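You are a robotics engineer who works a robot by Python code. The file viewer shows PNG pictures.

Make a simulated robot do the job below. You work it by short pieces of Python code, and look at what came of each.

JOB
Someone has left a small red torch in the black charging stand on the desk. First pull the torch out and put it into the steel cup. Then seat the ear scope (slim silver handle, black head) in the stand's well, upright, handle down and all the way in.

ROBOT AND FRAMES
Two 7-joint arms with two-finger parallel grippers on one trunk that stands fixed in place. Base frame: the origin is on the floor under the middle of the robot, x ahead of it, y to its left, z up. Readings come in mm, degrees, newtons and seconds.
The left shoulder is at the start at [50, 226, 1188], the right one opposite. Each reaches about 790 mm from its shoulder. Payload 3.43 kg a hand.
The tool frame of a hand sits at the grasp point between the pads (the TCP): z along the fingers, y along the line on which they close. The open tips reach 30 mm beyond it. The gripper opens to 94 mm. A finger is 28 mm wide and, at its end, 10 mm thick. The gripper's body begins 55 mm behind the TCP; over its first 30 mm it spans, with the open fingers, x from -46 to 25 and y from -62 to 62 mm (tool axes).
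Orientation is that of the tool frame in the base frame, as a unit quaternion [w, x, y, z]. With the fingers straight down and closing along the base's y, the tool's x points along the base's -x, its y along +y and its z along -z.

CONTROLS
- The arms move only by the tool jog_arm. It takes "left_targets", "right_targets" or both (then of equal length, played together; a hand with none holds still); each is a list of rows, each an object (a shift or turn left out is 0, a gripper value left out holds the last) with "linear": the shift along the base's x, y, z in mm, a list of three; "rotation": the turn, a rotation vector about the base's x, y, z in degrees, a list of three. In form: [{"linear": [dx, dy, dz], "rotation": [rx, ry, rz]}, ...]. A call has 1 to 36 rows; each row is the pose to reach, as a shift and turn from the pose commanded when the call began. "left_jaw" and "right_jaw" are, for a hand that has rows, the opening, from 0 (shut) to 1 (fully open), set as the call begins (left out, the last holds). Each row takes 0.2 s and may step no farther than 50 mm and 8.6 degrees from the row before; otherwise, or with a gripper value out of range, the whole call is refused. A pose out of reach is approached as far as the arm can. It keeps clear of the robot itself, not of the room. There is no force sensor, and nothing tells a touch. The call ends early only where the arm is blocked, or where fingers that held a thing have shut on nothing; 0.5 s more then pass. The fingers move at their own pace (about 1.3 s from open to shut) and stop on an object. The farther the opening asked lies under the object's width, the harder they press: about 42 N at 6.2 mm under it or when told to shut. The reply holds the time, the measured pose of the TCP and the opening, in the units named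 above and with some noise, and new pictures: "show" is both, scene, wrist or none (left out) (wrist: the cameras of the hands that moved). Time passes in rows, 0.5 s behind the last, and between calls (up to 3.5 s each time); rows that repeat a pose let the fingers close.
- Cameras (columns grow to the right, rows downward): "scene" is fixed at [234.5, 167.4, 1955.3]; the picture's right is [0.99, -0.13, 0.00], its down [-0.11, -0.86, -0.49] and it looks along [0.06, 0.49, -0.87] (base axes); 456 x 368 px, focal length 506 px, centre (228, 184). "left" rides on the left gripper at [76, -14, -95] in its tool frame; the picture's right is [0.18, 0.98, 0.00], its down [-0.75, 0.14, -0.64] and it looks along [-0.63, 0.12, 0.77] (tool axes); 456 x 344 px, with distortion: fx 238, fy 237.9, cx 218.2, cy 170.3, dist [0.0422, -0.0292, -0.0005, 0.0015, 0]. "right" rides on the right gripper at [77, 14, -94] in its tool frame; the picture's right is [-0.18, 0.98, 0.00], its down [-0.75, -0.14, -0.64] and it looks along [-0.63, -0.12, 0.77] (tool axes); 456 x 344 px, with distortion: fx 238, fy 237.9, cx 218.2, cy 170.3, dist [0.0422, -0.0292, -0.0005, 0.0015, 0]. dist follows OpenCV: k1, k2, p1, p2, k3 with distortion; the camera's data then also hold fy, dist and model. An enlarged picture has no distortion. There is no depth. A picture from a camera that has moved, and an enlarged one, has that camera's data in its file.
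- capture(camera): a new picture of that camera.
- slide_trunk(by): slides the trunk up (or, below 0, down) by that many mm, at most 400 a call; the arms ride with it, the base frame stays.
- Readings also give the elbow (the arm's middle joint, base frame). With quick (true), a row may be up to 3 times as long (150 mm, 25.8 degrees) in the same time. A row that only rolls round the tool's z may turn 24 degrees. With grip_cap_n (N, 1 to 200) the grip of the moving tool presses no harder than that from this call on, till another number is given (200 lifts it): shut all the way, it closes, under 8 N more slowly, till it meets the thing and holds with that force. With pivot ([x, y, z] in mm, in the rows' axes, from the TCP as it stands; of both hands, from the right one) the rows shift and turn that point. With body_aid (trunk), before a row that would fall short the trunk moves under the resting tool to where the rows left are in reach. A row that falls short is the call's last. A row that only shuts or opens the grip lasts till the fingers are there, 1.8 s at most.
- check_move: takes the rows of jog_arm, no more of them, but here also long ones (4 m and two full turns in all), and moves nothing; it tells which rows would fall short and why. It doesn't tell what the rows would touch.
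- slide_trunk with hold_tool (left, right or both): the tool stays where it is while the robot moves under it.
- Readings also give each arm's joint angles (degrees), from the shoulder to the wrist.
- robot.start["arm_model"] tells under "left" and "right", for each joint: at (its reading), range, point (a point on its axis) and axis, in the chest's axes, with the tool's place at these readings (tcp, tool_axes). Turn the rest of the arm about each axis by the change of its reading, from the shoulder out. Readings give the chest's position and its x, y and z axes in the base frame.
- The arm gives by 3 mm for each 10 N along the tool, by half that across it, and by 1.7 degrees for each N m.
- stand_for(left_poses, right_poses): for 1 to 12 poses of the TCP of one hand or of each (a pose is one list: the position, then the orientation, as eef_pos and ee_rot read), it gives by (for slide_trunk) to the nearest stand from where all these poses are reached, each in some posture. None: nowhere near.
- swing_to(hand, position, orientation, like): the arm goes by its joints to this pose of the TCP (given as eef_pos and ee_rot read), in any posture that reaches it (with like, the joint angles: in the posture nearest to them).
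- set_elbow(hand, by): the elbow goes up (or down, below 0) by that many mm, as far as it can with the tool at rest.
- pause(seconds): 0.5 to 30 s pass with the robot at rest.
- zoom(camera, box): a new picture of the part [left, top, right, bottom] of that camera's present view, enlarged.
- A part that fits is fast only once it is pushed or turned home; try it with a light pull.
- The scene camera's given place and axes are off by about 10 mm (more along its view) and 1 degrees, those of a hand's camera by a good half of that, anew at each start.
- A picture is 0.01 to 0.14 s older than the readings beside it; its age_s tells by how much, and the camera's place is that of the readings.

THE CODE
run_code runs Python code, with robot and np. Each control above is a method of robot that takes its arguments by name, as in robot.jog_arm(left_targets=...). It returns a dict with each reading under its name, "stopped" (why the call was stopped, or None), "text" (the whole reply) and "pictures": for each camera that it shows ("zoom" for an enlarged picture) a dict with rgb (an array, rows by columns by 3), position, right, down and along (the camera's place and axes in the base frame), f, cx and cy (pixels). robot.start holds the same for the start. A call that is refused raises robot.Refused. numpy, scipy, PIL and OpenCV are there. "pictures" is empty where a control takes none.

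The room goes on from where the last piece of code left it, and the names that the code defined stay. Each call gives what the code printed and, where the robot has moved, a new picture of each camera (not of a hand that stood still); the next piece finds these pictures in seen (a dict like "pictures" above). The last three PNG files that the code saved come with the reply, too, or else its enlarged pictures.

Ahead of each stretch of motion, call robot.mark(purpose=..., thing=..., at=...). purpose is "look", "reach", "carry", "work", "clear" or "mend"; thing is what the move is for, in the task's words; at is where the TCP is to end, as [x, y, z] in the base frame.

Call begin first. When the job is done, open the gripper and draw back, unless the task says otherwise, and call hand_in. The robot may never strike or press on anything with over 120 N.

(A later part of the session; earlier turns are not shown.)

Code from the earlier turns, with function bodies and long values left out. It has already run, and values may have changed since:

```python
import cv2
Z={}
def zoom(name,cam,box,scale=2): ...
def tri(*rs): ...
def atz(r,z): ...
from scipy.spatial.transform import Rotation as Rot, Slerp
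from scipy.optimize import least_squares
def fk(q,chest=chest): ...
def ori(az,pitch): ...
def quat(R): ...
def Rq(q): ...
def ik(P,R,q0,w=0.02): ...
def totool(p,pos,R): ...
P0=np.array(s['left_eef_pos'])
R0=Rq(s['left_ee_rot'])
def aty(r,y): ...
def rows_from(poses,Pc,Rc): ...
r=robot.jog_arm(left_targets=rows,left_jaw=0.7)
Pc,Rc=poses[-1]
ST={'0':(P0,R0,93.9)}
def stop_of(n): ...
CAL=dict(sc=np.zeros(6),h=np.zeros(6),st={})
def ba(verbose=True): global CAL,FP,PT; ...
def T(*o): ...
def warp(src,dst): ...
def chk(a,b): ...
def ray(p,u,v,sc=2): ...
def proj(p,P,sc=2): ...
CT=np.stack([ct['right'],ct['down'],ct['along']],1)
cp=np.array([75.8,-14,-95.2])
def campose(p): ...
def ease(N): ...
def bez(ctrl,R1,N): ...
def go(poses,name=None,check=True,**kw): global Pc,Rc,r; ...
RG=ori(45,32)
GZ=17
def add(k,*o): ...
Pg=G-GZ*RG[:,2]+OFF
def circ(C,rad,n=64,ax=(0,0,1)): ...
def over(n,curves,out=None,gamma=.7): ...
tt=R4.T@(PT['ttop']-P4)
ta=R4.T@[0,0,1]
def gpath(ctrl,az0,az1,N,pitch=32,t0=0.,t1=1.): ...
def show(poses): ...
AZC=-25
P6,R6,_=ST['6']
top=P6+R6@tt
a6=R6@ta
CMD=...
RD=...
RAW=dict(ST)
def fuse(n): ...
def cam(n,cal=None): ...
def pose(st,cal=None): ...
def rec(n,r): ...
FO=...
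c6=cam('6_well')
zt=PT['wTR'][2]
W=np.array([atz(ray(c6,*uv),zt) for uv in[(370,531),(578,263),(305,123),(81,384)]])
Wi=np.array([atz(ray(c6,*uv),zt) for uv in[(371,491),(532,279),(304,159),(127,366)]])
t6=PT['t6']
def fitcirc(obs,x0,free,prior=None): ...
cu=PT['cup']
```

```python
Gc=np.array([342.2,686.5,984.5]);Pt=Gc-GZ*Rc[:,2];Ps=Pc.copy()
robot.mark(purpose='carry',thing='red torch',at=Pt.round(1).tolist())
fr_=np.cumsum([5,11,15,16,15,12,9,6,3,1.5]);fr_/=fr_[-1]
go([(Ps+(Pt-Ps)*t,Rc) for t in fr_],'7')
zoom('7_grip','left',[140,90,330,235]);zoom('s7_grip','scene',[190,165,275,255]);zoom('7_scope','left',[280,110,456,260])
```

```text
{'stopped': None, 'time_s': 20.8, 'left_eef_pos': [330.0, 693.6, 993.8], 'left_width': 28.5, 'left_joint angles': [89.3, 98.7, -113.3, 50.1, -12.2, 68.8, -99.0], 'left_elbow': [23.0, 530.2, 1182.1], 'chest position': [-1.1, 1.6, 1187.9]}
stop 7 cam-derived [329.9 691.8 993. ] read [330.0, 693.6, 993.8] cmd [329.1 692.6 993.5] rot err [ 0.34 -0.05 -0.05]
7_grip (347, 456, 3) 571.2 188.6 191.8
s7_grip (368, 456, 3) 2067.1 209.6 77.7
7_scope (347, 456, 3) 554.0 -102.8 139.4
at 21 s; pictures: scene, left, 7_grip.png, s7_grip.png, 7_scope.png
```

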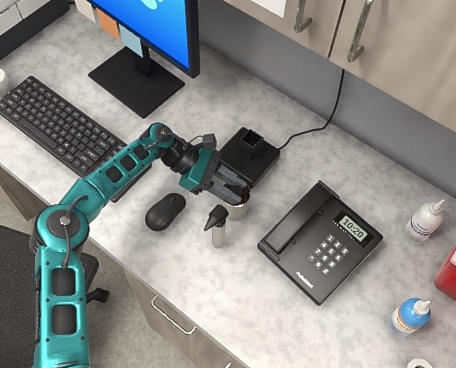

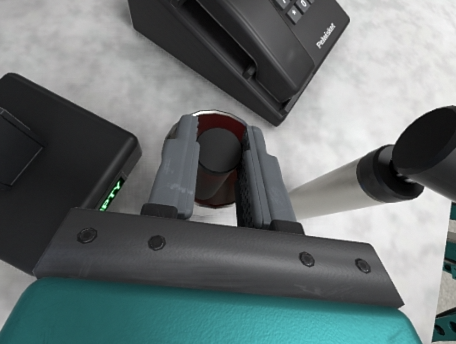

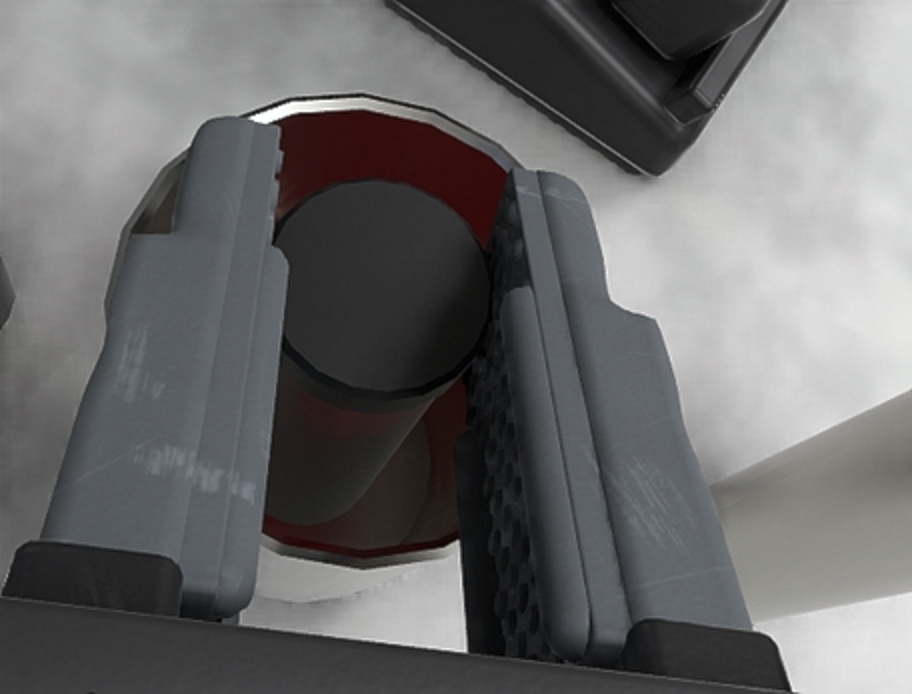

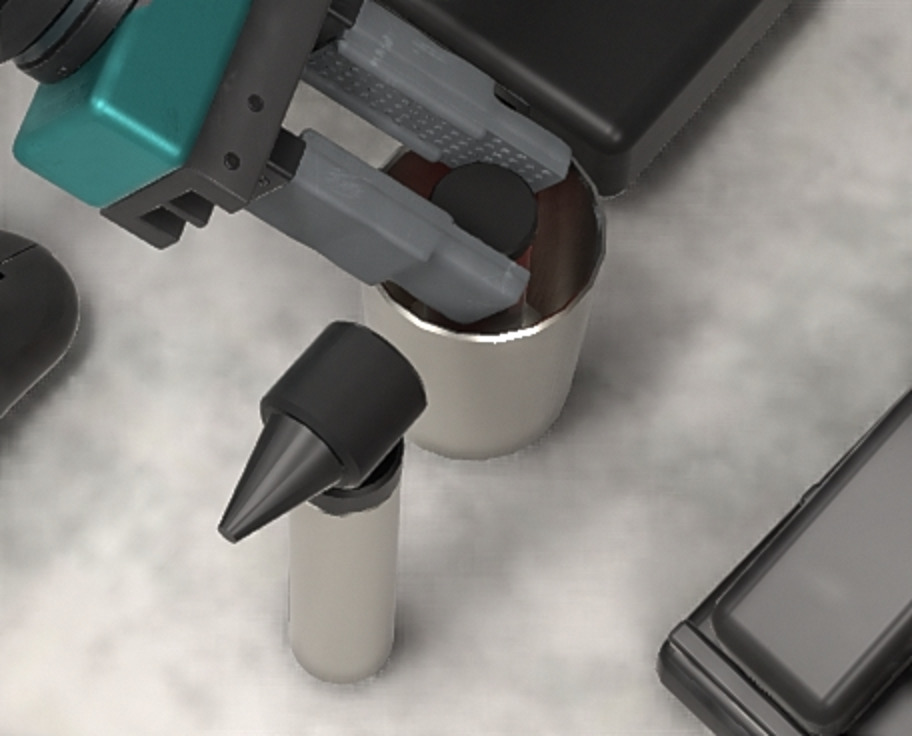

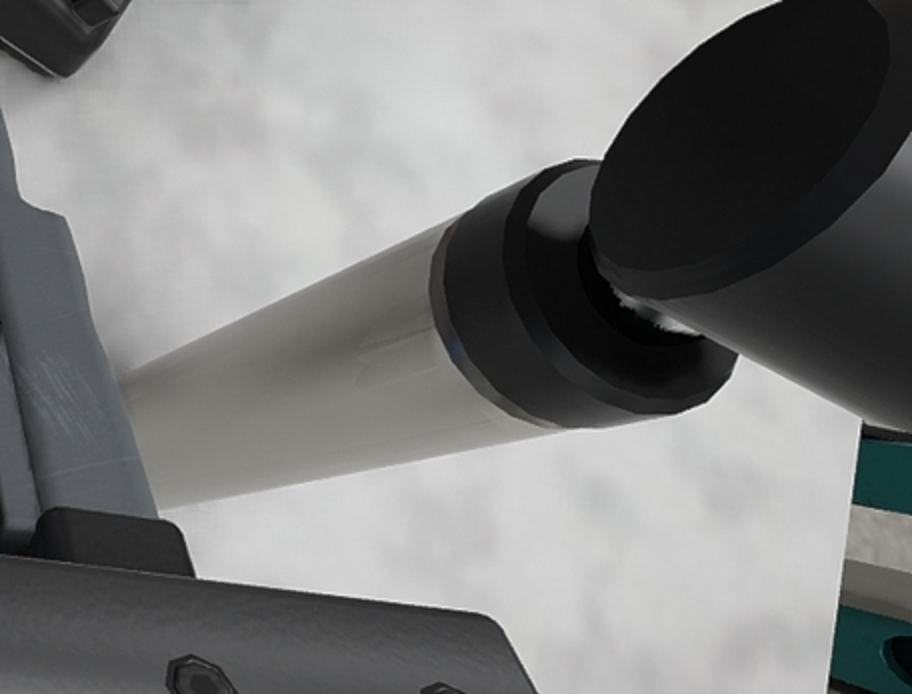

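```python
def ortho(n,x0,x1,y0,y1,z,res=.5):
    X,Y=np.meshgrid(np.arange(x0,x1,res),np.arange(y1,y0,-res));m=proj(cam(n),np.stack([X.ravel(),Y.ravel(),np.full(X.size,z)],1),1).reshape(*X.shape,2).astype(np.float32)
    return cv2.remap(Z[n]['rgb'],m[...,0],m[...,1],cv2.INTER_LINEAR)
def bp(a):
    a=a.astype(np.float32).mean(2);return cv2.GaussianBlur(a,(0,0),2)-cv2.GaussianBlur(a,(0,0),12)
for a,b,box in[('7_scope','s_scope',(325,365,545,585)),('7_scope','l_scope',(325,365,545,585)),('s_scope','l_scope',(315,355,545,590))]:
    zs=np.arange(878,906,1.);sc_=[np.corrcoef(bp(ortho(a,*box,z)).ravel(),bp(ortho(b,*box,z)).ravel())[0,1] for z in zs];print(a,b,zs[np.argmax(sc_)],round(max(sc_),2))
fo=[('2_cup',492,400),('2_cup',621,535),('2_cup',583,439),('2_cup',600,622),('s_scope',497,229),('s_scope',560,250),('1_cup',430,541),('1_cup',500,575),('s6_torch',425,622),('7_grip',430,462),('7_grip',415,522)]
print('floor',fitcirc(fo,[cu[0],cu[1],900,25],[0,1,2,3]))
print('rim',fitcirc([('7_grip',360,94),('7_grip',470,131),('7_grip',105,290),('7_grip',360,569),('7_grip',160,178),('2_cup',378,477),('2_cup',583,254),('2_cup',810,477),('s_scope',368,172),('s_scope',648,165),('s_scope',500,45),('s_scope',520,294),('1_cup',339,490),('1_cup',599,500),('1_cup',467,371),('1_cup',480,616)],[*cu,33.5],[0,1,2,3]))
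print('scope ring',fitcirc([('s_scope',355,488),('s_scope',395,476),('s_scope',320,479),('l_scope',594,378),('l_scope',635,310),('l_scope',712,281),('7_scope',429,285),('7_scope',452,361),('7_scope',512,416)],[296,604,1007,14.5],[0,1,2,3]))
def fitcyl(obs,x0):
    def f(x):
        out=[]
        for n,u,v in obs:
            o,d=ray(cam(n),u,v);nn=np.cross(d,[0,0,1]);nn/=np.linalg.norm(nn);out.append(abs(nn[:2]@(x[:2]-o[:2]))-x[2])
        return out
    rr=least_squares(f,x0);return rr.x.round(2),np.round(rr.fun,2)
print(fitcyl([('7_scope',200,338),('7_scope',420,233),('7_scope',200,504),('7_scope',500,443),('s_scope',292,550),('s_scope',413,550),('l_scope',500,127),('l_scope',700,265),('l_scope',400,237),('l_scope',460,285)],[296.8,607,14.4]))
```

```text
7_scope s_scope 898.0 0.16
7_scope l_scope 889.0 0.91
s_scope l_scope 878.0 0.07
floor (array([343.1, 686.1, 891.1,  26.2]), array([-0.8, -1.5,  2.5,  1.8,  0.8, -0.8, -0.2, -2.4,  0.7, -0.8, -0.3]))
rim (array([343. , 686.7, 973.1,  33.8]), array([ 4.1,  0.1,  3.4, -0.4, -0.7, -0.7, -1.8, -2.8,  1.4, -2.6, -0.2,
        1.1, -1. , -0.1, -1.8,  0.3]))
scope ring (array([ 296.9,  608. , 1002.1,   14.3]), array([-0. ,  0.4,  0.8, -0.6,  0.1, -0.7,  0.1,  0.1, -0. ]))
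(array([296.9 , 606.47,  14.51]), array([ 0.17,  0.26,  0.33,  0.02,  0.24, -0.51, -0.03, -0.57,  0.14,
       -0.05]))
at 21 s; pictures: none, as the robot has not moved
```

```python
hC=np.array([np.cos(np.radians(AZC)),np.sin(np.radians(AZC)),0]);rC=np.array([hC[1],-hC[0],0]);up=np.array([0,0,1.])
Ps=Pc.copy()
poses=[(Ps+a*hC+z*up,Rc) for a,z in[(0,0),(0,3),(-.5,11),(-4,20),(-11,27),(-16,29)]]
robot.mark(purpose='clear',thing='red torch',at=poses[-1][0].round(1).tolist())
go(poses[:1],check=False,left_jaw=36/94)
go(poses[1:],'8')
zoom('8_grip','left',[140,90,330,235]);zoom('s8_grip','scene',[190,165,275,255]);zoom('8_scope','left',[270,110,456,260])
```

```text
{'stopped': None, 'time_s': 21.6, 'left_eef_pos': [330.0, 693.7, 993.8], 'left_width': 35.9, 'left_joint angles': [89.3, 98.7, -113.3, 50.1, -12.2, 68.8, -99.0], 'left_elbow': [23.0, 530.2, 1182.1], 'chest position': [-1.2, 1.6, 1187.9]}
{'stopped': None, 'time_s': 23.1, 'left_eef_pos': [314.8, 698.6, 1021.9], 'left_width': 35.8, 'left_joint angles': [88.6, 101.6, -105.2, 50.8, -19.3, 72.4, -94.3], 'left_elbow': [9.6, 526.2, 1185.2], 'chest position': [-1.1, 1.7, 1187.9]}
stop 8 cam-derived [ 314.4  697.7 1023. ] read [314.8, 698.6, 1021.9] cmd [ 314.6  699.4 1022.5] rot err [0.32 0.03 0.  ]
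8_grip (347, 456, 3) 571.2 188.6 191.8
s8_grip (368, 456, 3) 2067.1 209.6 77.7
8_scope (347, 456, 3) 553.4 -102.1 139.4
at 23 s; pictures: scene, left, 8_grip.png, s8_grip.png, 8_scope.png
```

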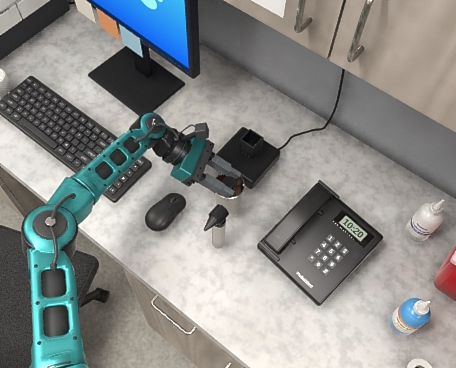

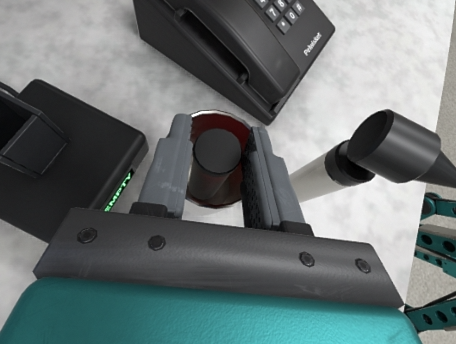

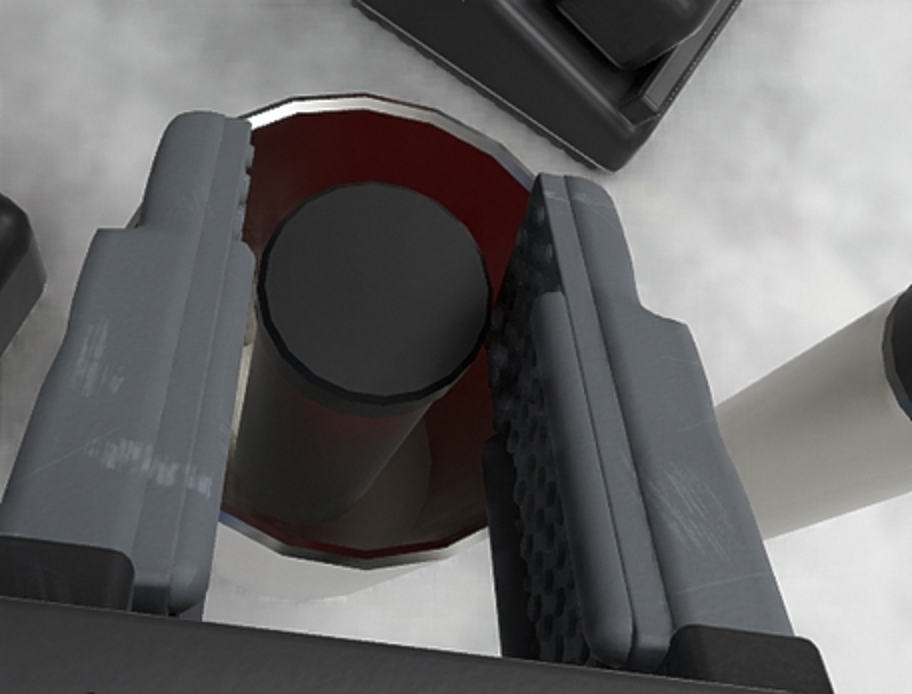

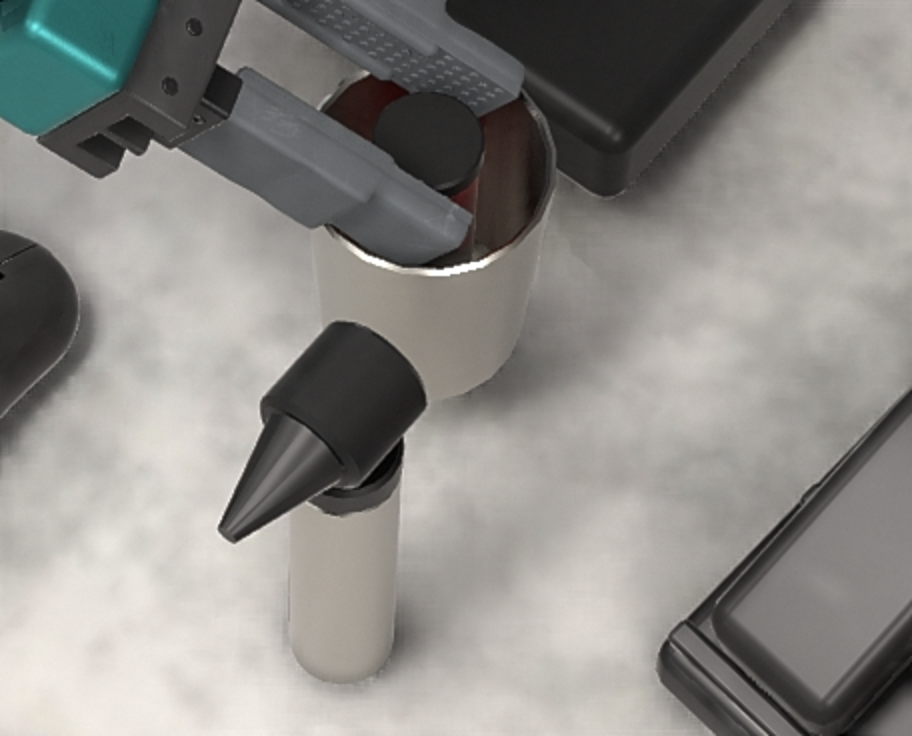

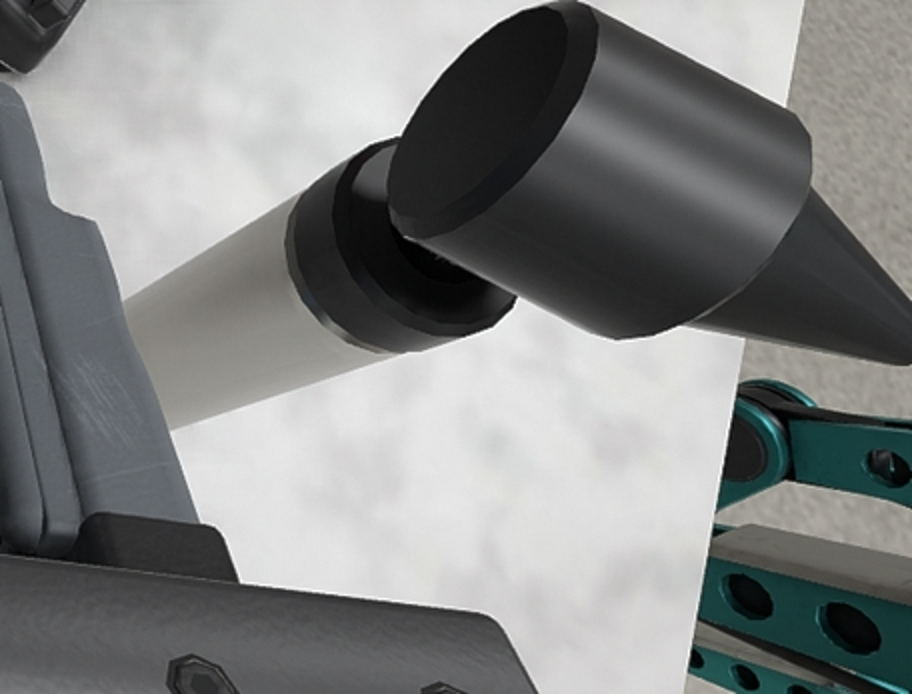

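```python
poses=[(Ps+a*hC+z*up+np.array([-.5,-.3,0]),Rc) for a,z in[(-14,27.5),(-10,24),(-5,18.5),(-1.5,12),(0,6),(0,2),(0,-.2)]]
robot.mark(purpose='mend',thing='steel cup',at=poses[-1][0].round(1).tolist())
go(poses,'9')
zoom('9_grip','left',[140,90,330,235]);zoom('s9_grip','scene',[190,165,275,255])
over('s9_grip',[circ(cu,33.7),circ([cu[0],cu[1],889],28)])
```

```text
{'stopped': None, 'time_s': 24.7, 'left_eef_pos': [330.6, 692.6, 992.6], 'left_width': 35.8, 'left_joint angles': [88.1, 98.7, -112.6, 50.2, -11.7, 68.8, -99.3], 'left_elbow': [20.5, 530.1, 1179.6], 'chest position': [-1.1, 1.6, 1187.9]}
stop 9 cam-derived [329.6 691.4 993. ] read [330.6, 692.6, 992.6] cmd [328.6 692.3 993.3] rot err [ 0.33 -0.01 -0.02]
9_grip (347, 456, 3) 571.2 188.6 191.8
s9_grip (368, 456, 3) 2067.1 209.6 77.7
at 25 s; pictures: scene, left, 9_grip.png, s9_grip.png, s9_grip_o.png
```

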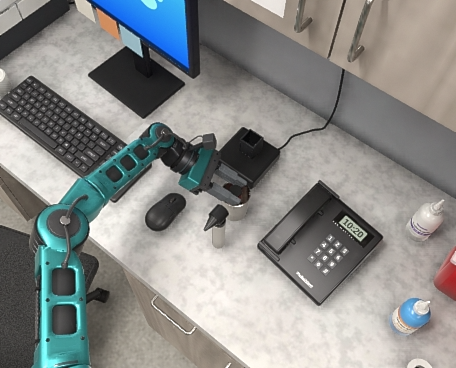

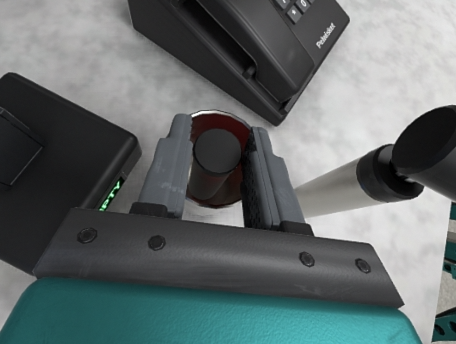

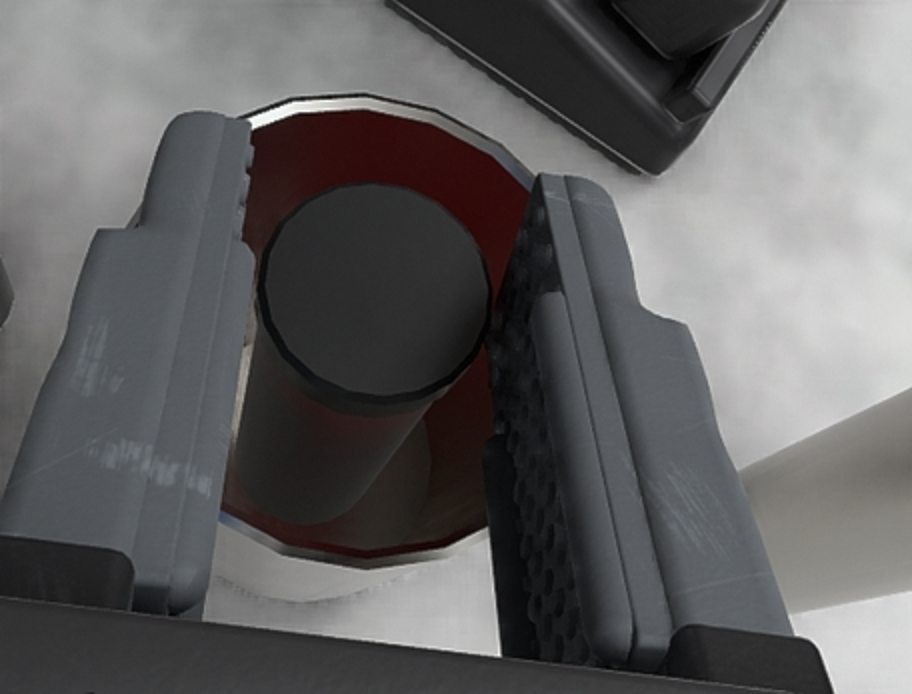

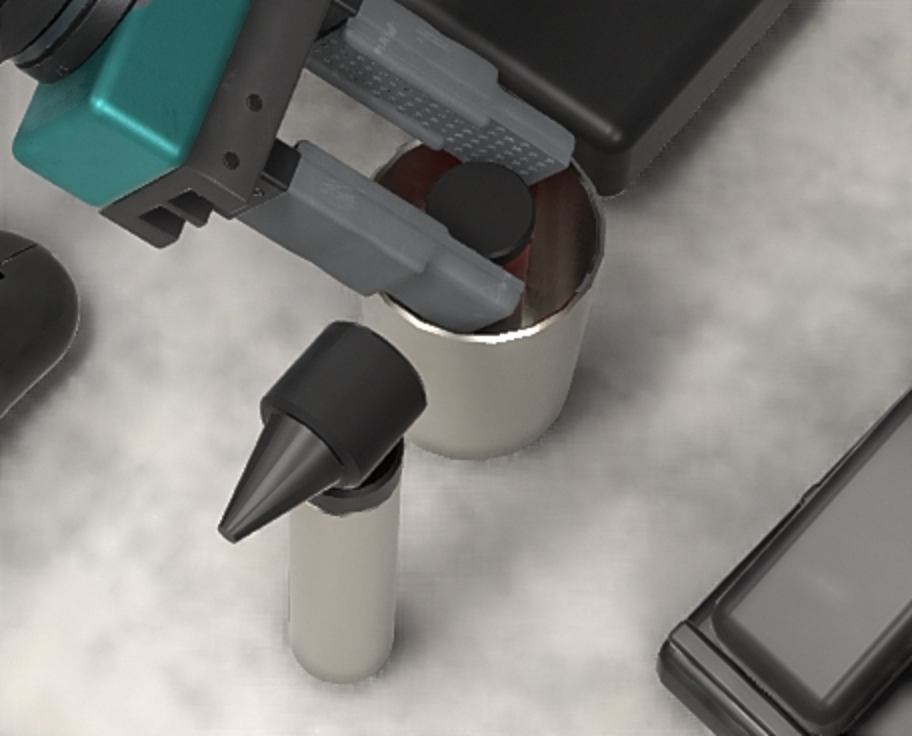

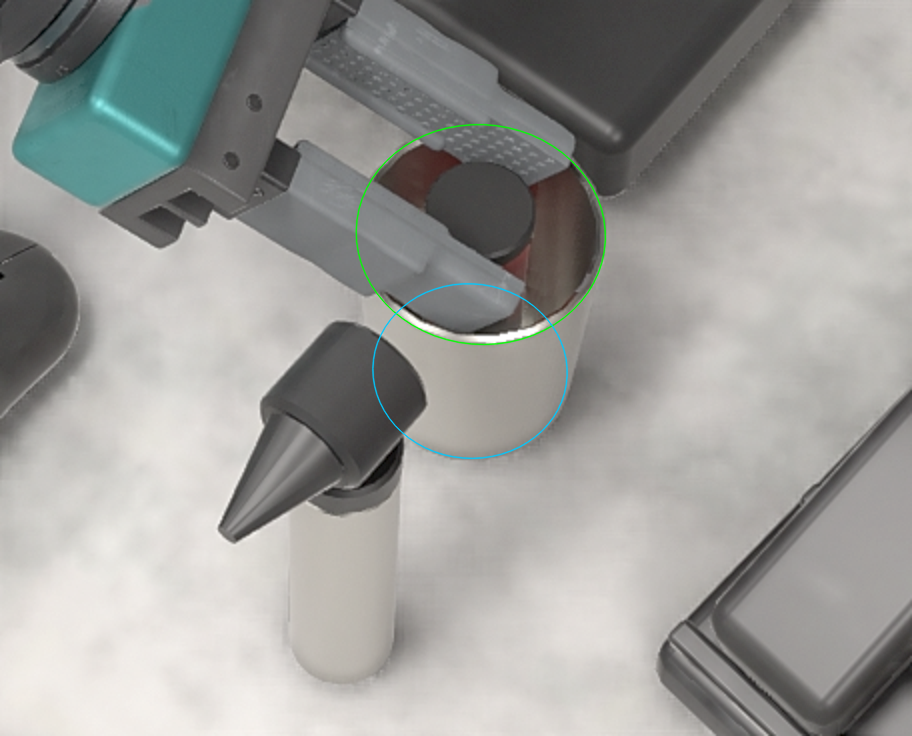

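```python
Ps=Pc.copy()
poses=[(Ps+z*up,Rc) for z in(1.5,5,9,12)]
robot.mark(purpose='mend',thing='steel cup',at=poses[-1][0].round(1).tolist())
go([(Ps,Rc)],check=False,left_jaw=32/94)
go(poses,'10')
zoom('10_grip','left',[140,90,330,235]);zoom('s10_grip','scene',[190,165,275,255])
over('s10_grip',[circ(cu,33.7),circ([cu[0],cu[1],889],28)])
```

```text
{'stopped': None, 'time_s': 25.2, 'left_eef_pos': [330.7, 692.6, 992.6], 'left_width': 29.9, 'left_joint angles': [88.1, 98.6, -112.6, 50.1, -11.7, 68.8, -99.3], 'left_elbow': [20.5, 530.1, 1179.6], 'chest position': [-1.2, 1.5, 1187.9]}
{'stopped': None, 'time_s': 26.3, 'left_eef_pos': [329.4, 691.7, 1005.0], 'left_width': 32.5, 'left_joint angles': [88.0, 99.4, -109.4, 50.5, -14.6, 69.9, -96.6], 'left_elbow': [18.9, 526.2, 1183.2], 'chest position': [-1.2, 1.5, 1187.9]}
stop 10 cam-derived [ 329.   692.2 1005. ] read [329.4, 691.7, 1005.0] cmd [ 328.6  692.3 1005.3] rot err [-0.2   0.1   0.07]
10_grip (347, 456, 3) 571.2 188.6 191.8
s10_grip (368, 456, 3) 2067.1 209.6 77.7
at 26 s; pictures: scene, left, 10_grip.png, s10_grip.png, s10_grip_o.png
```

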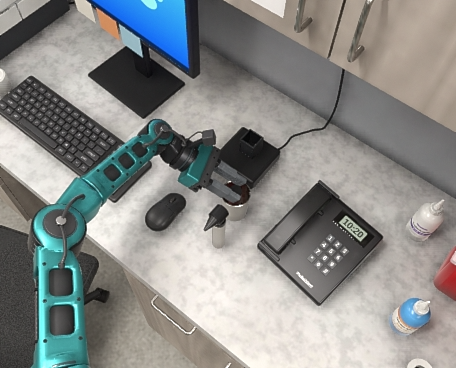

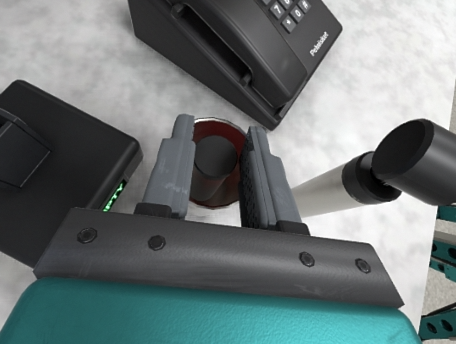

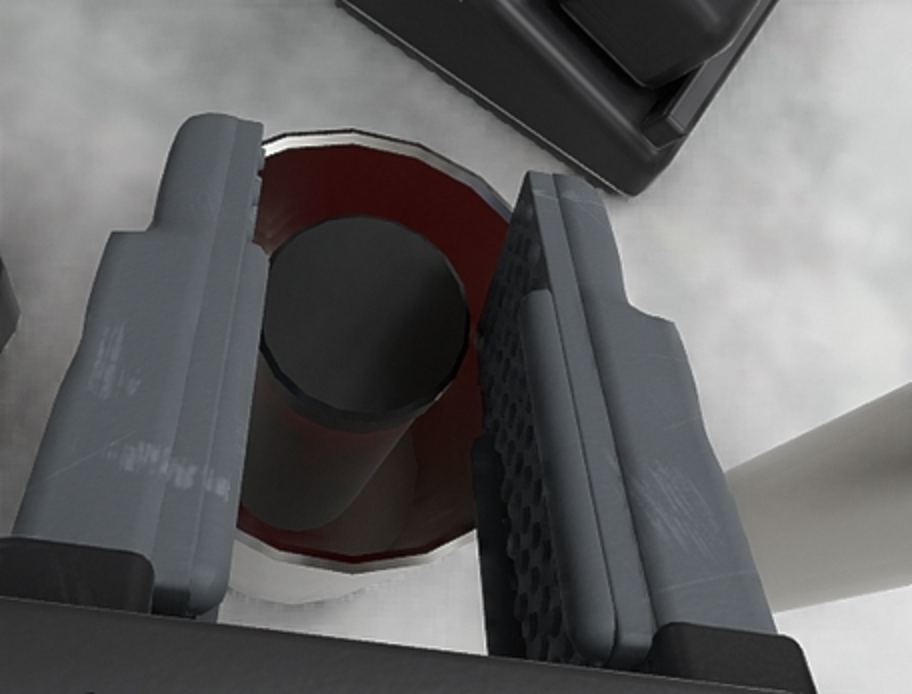

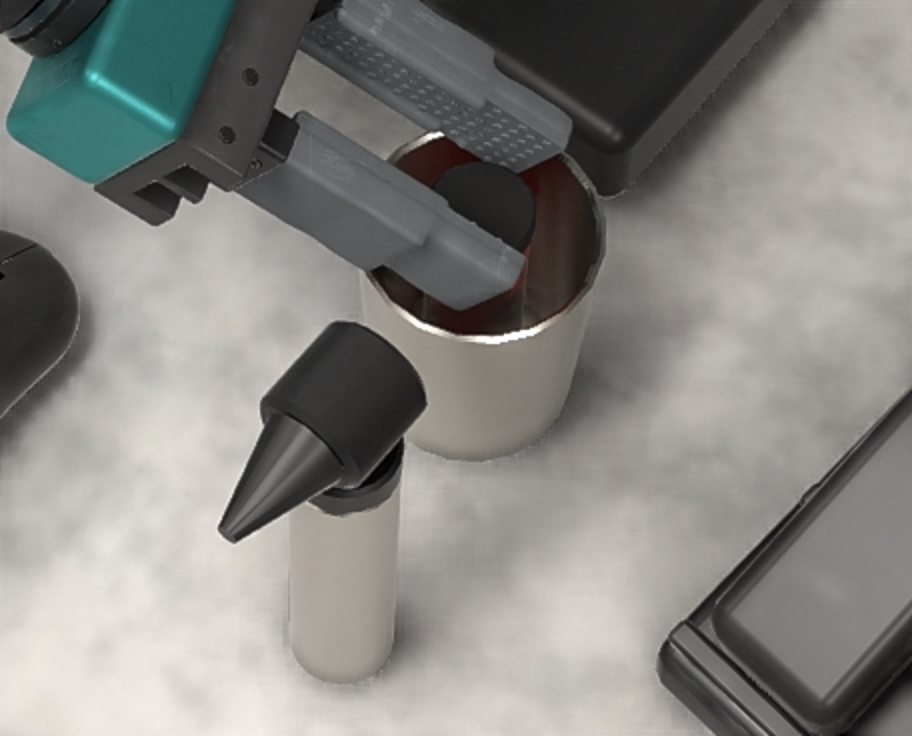

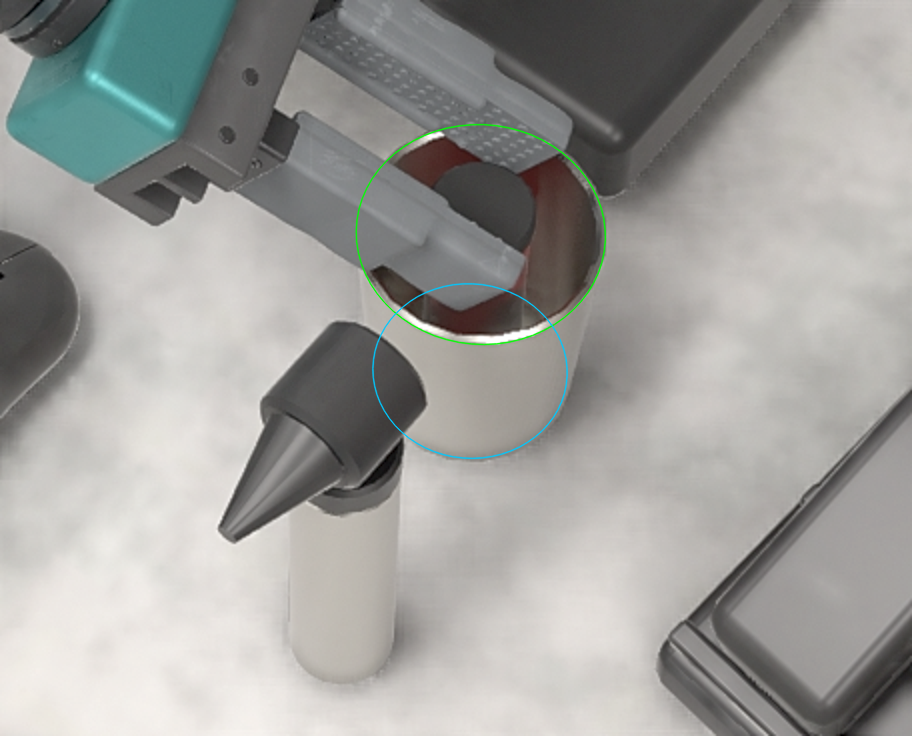

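```python
from scipy.spatial import cKDTree
print(fitcyl([('7_scope',200,338),('7_scope',420,233),('7_scope',200,504),('7_scope',500,443),('8_scope',140,291),('8_scope',280,206),('8_scope',190,423),('8_scope',360,360),('s_scope',292,550),('s_scope',413,550)],[296.8,607,14.4]))
SC=np.array([296.9,607.,0]);cd=PT['tip']-SC;cd[2]=0;cd/=np.linalg.norm(cd)
scope_pts=np.vstack([circ(SC+[0,0,z],15,32) for z in np.arange(890,1016,3)]+[circ(SC+[0,0,1039.5]+t*cd,15.7 if t<16 else 12-(t-16)*.33,32,cd) for t in np.arange(-16,46,2)])
cup_pts=np.vstack([circ([cu[0],cu[1],z],34,60) for z in np.arange(892,974,3)]+[circ([cu[0],cu[1],z],15,30) for z in(975,980,986)])
def box(x0,x1,y0,y1,z0,z1,d=3.):
    g=np.meshgrid(*[np.linspace(a,b,int(abs(b-a)/d)+2) for a,b in((x0,x1),(y0,y1),(z0,z1))]);return np.stack([a.ravel() for a in g],1)
def hand(w):
    o=[box(-46,25,-66,66,-110,-55,5),box(25,100,-35,5,-120,-80,5)]
    for sd in(1,-1):o+=[box(-14,14,sd*w/2,sd*(w/2+12),0,30),box(-14,14,sd*w/2,sd*(w/2+22),-55,0)]
    return np.vstack(o)
def clear(poses,w,**obst):
    H=hand(w);Tr={k:cKDTree(v) for k,v in obst.items()}
    for P,R in poses:print((P+GZ*R[:,2]).round(0),{k:round(t.query(P+H@R.T)[0].min(),1) for k,t in Tr.items()})
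Gs=SC+[0,0,978.5];G0=Pc+GZ*Rc[:,2]
poses=gpath([G0-35*hC+25*up,G0-95*hC+10*rC+25*up,Gs-85*hC+5*rC+15*up,Gs-60*hC+3*up,Gs],AZC,AZC,15)
clear(poses,58,scope=scope_pts,cup=cup_pts)
print(robot.check_move(left_targets=rows_from(poses,Pc,Rc))['text'])
```

```text
(array([296.85, 607.85,  14.27]), array([ 0.3 ,  0.4 ,  0.32,  0.02, -0.29, -0.41,  0.12, -0.75,  0.3 ,
       -0.01]))
[338. 688. 999.] {'scope': np.float64(21.5), 'cup': np.float64(7.6)}
[ 328.  692. 1004.] {'scope': np.float64(21.4), 'cup': np.float64(12.7)}
[ 314.  695. 1009.] {'scope': np.float64(26.0), 'cup': np.float64(17.6)}
[ 299.  696. 1012.] {'scope': np.float64(27.2), 'cup': np.float64(22.4)}
[ 284.  693. 1012.] {'scope': np.float64(28.9), 'cup': np.float64(27.8)}
[ 271.  688. 1011.] {'scope': np.float64(30.0), 'cup': np.float64(33.6)}
[ 259.  679. 1007.] {'scope': np.float64(32.5), 'cup': np.float64(37.8)}
[ 250.  668. 1002.] {'scope': np.float64(34.8), 'cup': np.float64(39.1)}
[246. 655. 996.] {'scope': np.float64(33.4), 'cup': np.float64(38.3)}
[248. 641. 990.] {'scope': np.float64(29.3), 'cup': np.float64(34.8)}
[257. 630. 985.] {'scope': np.float64(22.6), 'cup': np.float64(28.7)}
[269. 621. 982.] {'scope': np.float64(16.2), 'cup': np.float64(22.3)}
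[282. 614. 980.] {'scope': np.float64(14.0), 'cup': np.float64(17.5)}
[292. 609. 979.] {'scope': np.float64(14.0), 'cup': np.float64(16.1)}
[297. 607. 978.] {'scope': np.float64(14.0), 'cup': np.float64(15.5)}
every row is in reach
at 26 s; pictures: scene
```

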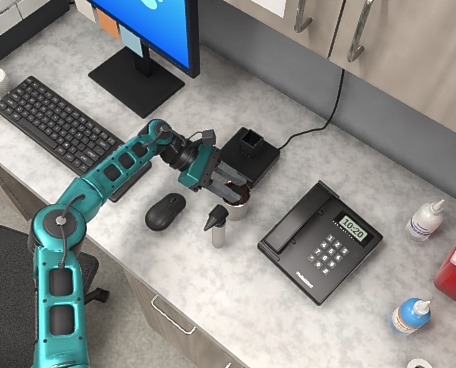

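```python
SC=np.array([296.8,607.5,0]);Gs=SC+[0,0,978.5]
poses=gpath([G0-20*hC+32*up,G0-100*hC+10*rC+25*up,Gs-85*hC+5*rC+15*up,Gs-60*hC+3*up,Gs],AZC,AZC,15)
robot.mark(purpose='reach',thing='ear scope',at=poses[-1][0].round(1).tolist())
go(poses,'11',left_jaw=58/94)
zoom('11_grip','left',[130,40,380,235]);zoom('s11_grip','scene',[175,170,265,260])
cs_=[circ(SC+[0,0,z],14.4) for z in(890.5,1002)]
over('11_grip',cs_)
```

```text
{'stopped': None, 'time_s': 29.6, 'left_eef_pos': [284.2, 612.8, 988.1], 'left_width': 57.7, 'left_joint angles': [88.0, 118.0, -108.1, 83.1, -22.6, 55.2, -92.7], 'left_elbow': [-76.3, 501.7, 1185.8], 'chest position': [-1.1, 1.5, 1187.6]}
stop 11 cam-derived [284.8 611.9 988.1] read [284.2, 612.8, 988.1] cmd [283.7 613.6 987.5] rot err [0.09 0.06 0.06]
11_grip (347, 456, 3) 427.1 163.9 231.0
s11_grip (368, 456, 3) 2067.1 260.7 57.2
at 30 s; pictures: scene, left, 11_grip.png, s11_grip.png, 11_grip_o.png
```

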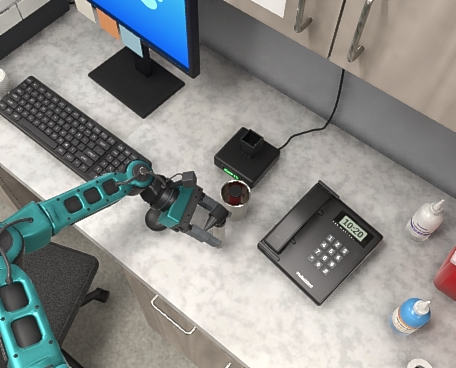

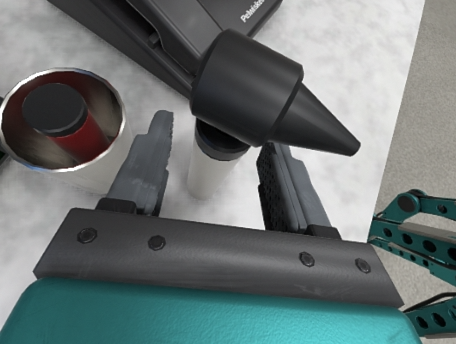

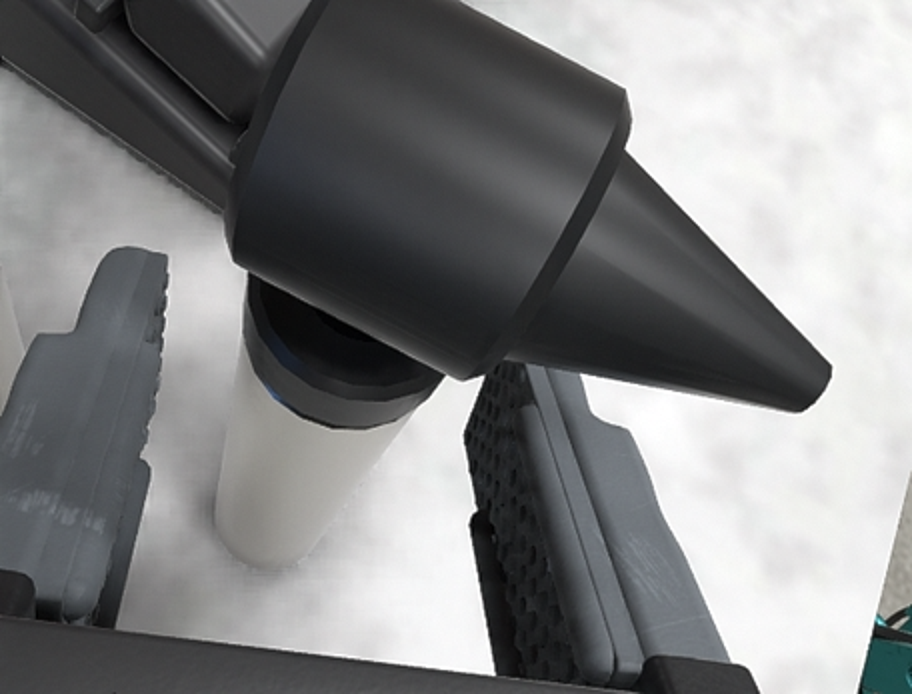

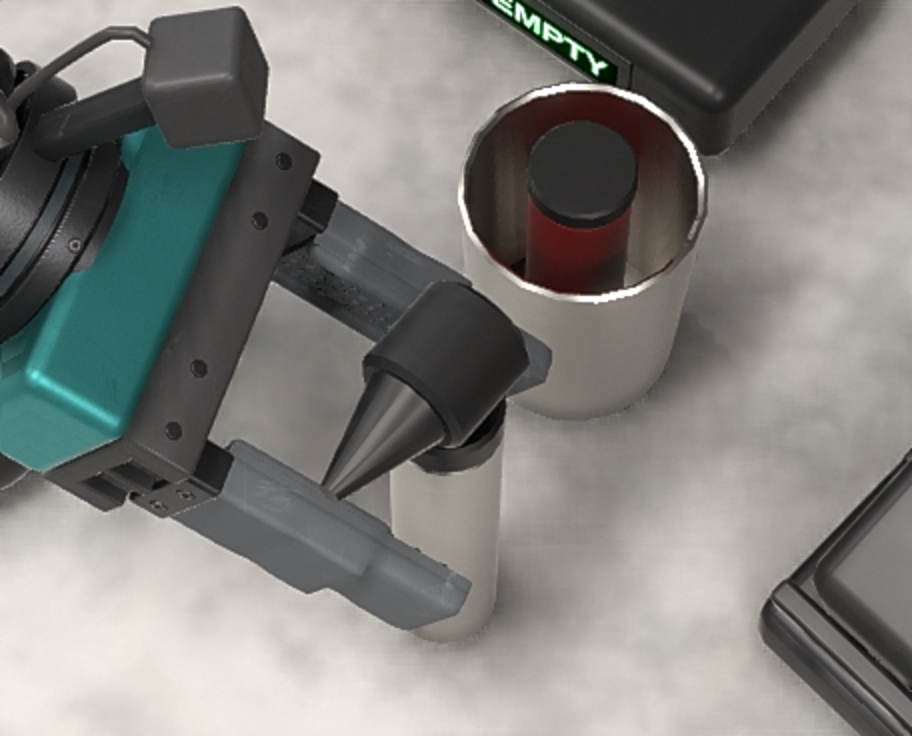

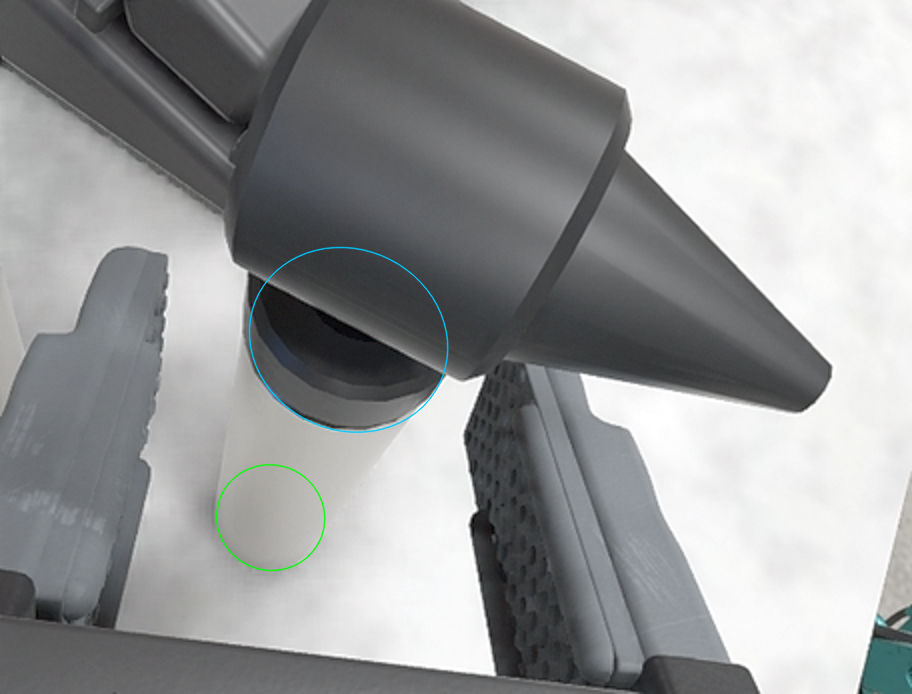

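```python
x,e=fitcirc([('11_grip',247,357),('11_grip',268,393),('11_grip',298,417),('11_grip',330,428),('11_grip',368,429),('11_grip',404,418)],[296.8,607.5,1003,14.4],[0,1]);P,R=pose('11');y=(R.T@(x[:3]-P))[1];print(x,e,'tool y',y)
d=np.clip(y,-1.5,1.5)*Rc[:,1]
robot.mark(purpose='reach',thing='ear scope',at=(Pc+d).round(1).tolist())
go([(Pc+d,Rc)]*3,'12',check=False,left_jaw=0.0)
zoom('12_grip','left',[130,40,380,235]);zoom('s12_grip','scene',[175,170,265,260]);zoom('12_h','left',[165,120,275,215])
```

```text
[ 296.8  608.4 1003.    14.4] [ 0.6  0.1  0.1 -0.7 -0.7  1.3] tool y -1.3639047010424439
{'stopped': None, 'time_s': 30.6, 'left_eef_pos': [285.9, 614.8, 988.8], 'left_width': 30.4, 'left_joint angles': [88.0, 117.6, -108.1, 82.6, -22.5, 55.4, -92.7], 'left_elbow': [-73.9, 503.6, 1184.1], 'chest position': [-1.2, 1.5, 1187.6]}
stop 12 cam-derived [285.2 613.1 988.4] read [285.9, 614.8, 988.8] cmd [284.3 614.8 987.5] rot err [ 0.18  0.03 -0.05]
12_grip (347, 456, 3) 427.1 163.9 231.0
s12_grip (368, 456, 3) 2067.1 260.7 57.2
12_h (347, 456, 3) 870.6 221.6 183.5
at 31 s; pictures: scene, left, 12_grip.png, s12_grip.png, 12_h.png
```

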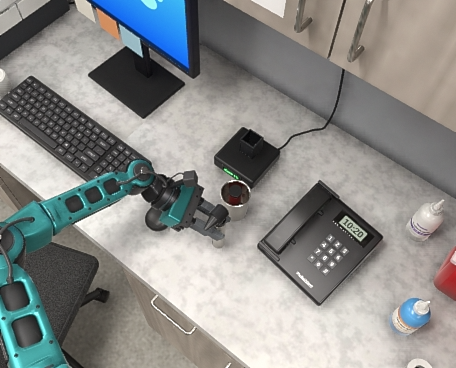

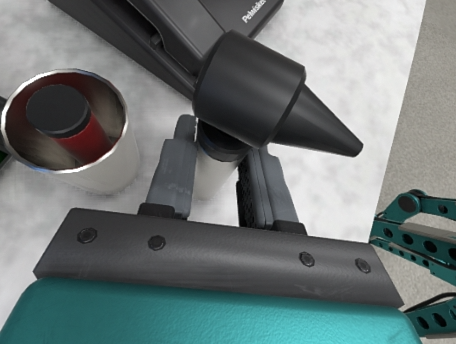

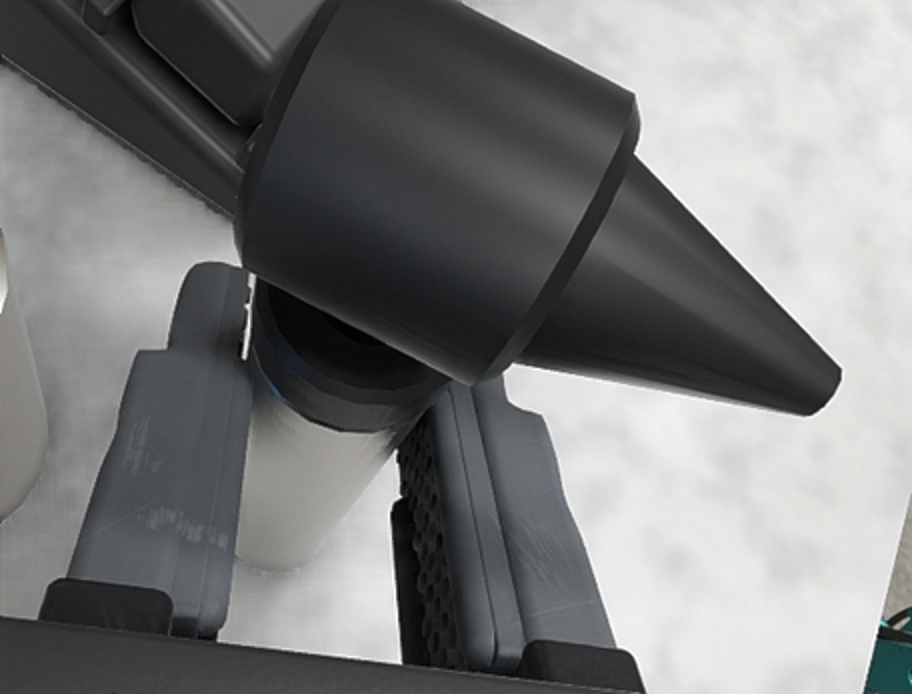

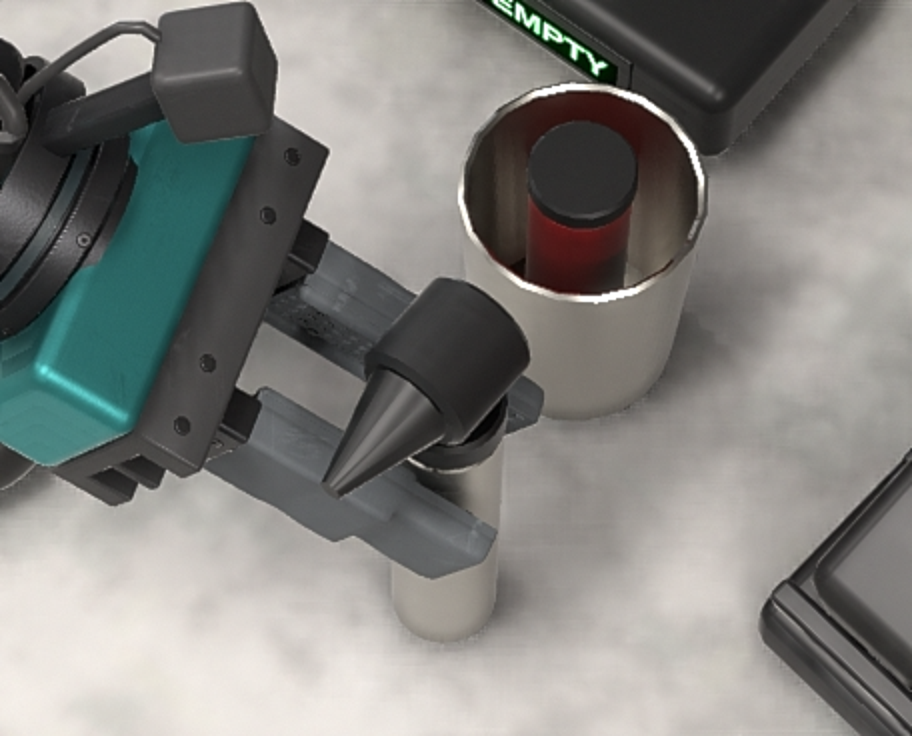

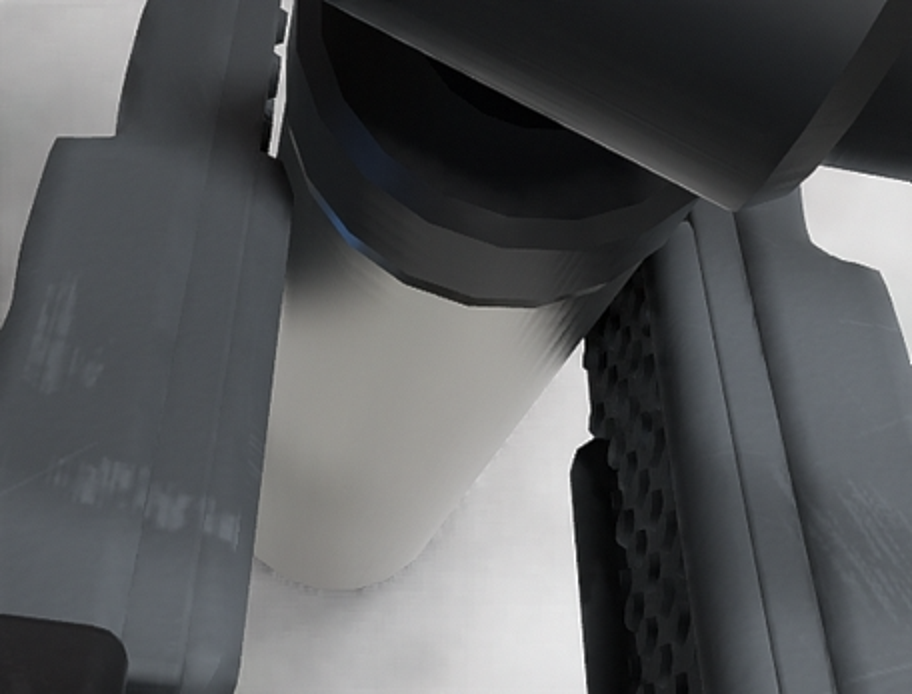

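```python
WC=np.array([396.8,821.4,982.9]);AZW=35
G0=Pc+GZ*Rc[:,2];Gw=WC+[0,0,88.5+9]
poses=gpath([G0+90*up,G0+[0,0,175],G0+[25,50,150],Gw+[-30,-65,40],Gw+45*up,Gw],AZC,AZW,22,t0=.2,t1=.92)
cp_t=cKDTree(cup_pts)
for P,R in poses:
    g=P+GZ*R[:,2];hp=np.vstack([circ(g-[0,0,z],15,24) for z in np.arange(0,90,4)])
    print(g.round(0),round(np.degrees(np.arctan2(R[1,2],R[0,2]))),round(cp_t.query(hp)[0].min()),round(cp_t.query(P+hand(31)@R.T)[0].min()))
print(robot.check_move(left_targets=rows_from(poses+[(poses[-1][0]-[0,0,60],poses[-1][1])],Pc,Rc))['text'])
```

```text
[297. 609. 985.] -25 41 27
[297. 609. 998.] -25 41 29
[ 298.  609. 1016.] -25 40 37
[ 298.  610. 1034.] -25 39 50
[ 299.  612. 1052.] -25 37 64
[ 300.  615. 1069.] -22 35 76
[ 303.  621. 1086.] -19 37 88
[ 307.  630. 1101.] -15 44 99
[ 314.  642. 1112.] -10 44 108
[ 321.  657. 1119.] -6 45 114
[ 328.  673. 1122.] -1 48 118
[ 336.  689. 1124.] 4 50 119
[ 343.  706. 1124.] 9 50 120
[ 351.  722. 1124.] 14 50 119
[ 358.  738. 1122.] 18 54 120
[ 366.  754. 1120.] 23 62 123
[ 373.  770. 1117.] 27 70 129
[ 381.  786. 1114.] 31 78 127
[ 388.  802. 1108.] 34 89 121
[ 394.  815. 1098.] 35 97 113
[ 397.  821. 1087.] 35 100 103
[ 397.  821. 1080.] 35 99 97
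every row is in reach
at 31 s; pictures: scene
```

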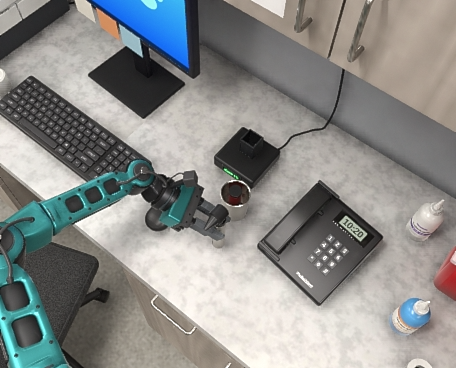

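```python
robot.mark(purpose='carry',thing='ear scope',at=poses[-1][0].round(1).tolist())
go(poses,'13',check=False)
zoom('13_grip','left',[130,40,380,235]);zoom('s13_grip','scene',[210,85,300,175]);zoom('13_h','left',[165,120,275,215])
```

```text
{'stopped': None, 'time_s': 35.5, 'left_eef_pos': [386.3, 813.5, 1089.2], 'left_width': 30.4, 'left_joint angles': [18.7, 104.3, -43.6, 61.0, -53.8, 18.7, -13.9], 'left_elbow': [44.0, 522.6, 1248.8], 'chest position': [-1.1, 1.7, 1187.8]}
stop 13 cam-derived [ 385.9  812.5 1089.5] read [386.3, 813.5, 1089.2] cmd [ 385.   813.1 1089.4] rot err [ 0.25  0.03 -0.1 ]
13_grip (347, 456, 3) 427.1 163.9 231.0
s13_grip (368, 456, 3) 2067.1 117.6 404.8
13_h (347, 456, 3) 870.6 221.6 183.5
at 35 s; pictures: scene, left, 13_grip.png, s13_grip.png, 13_h.png
```

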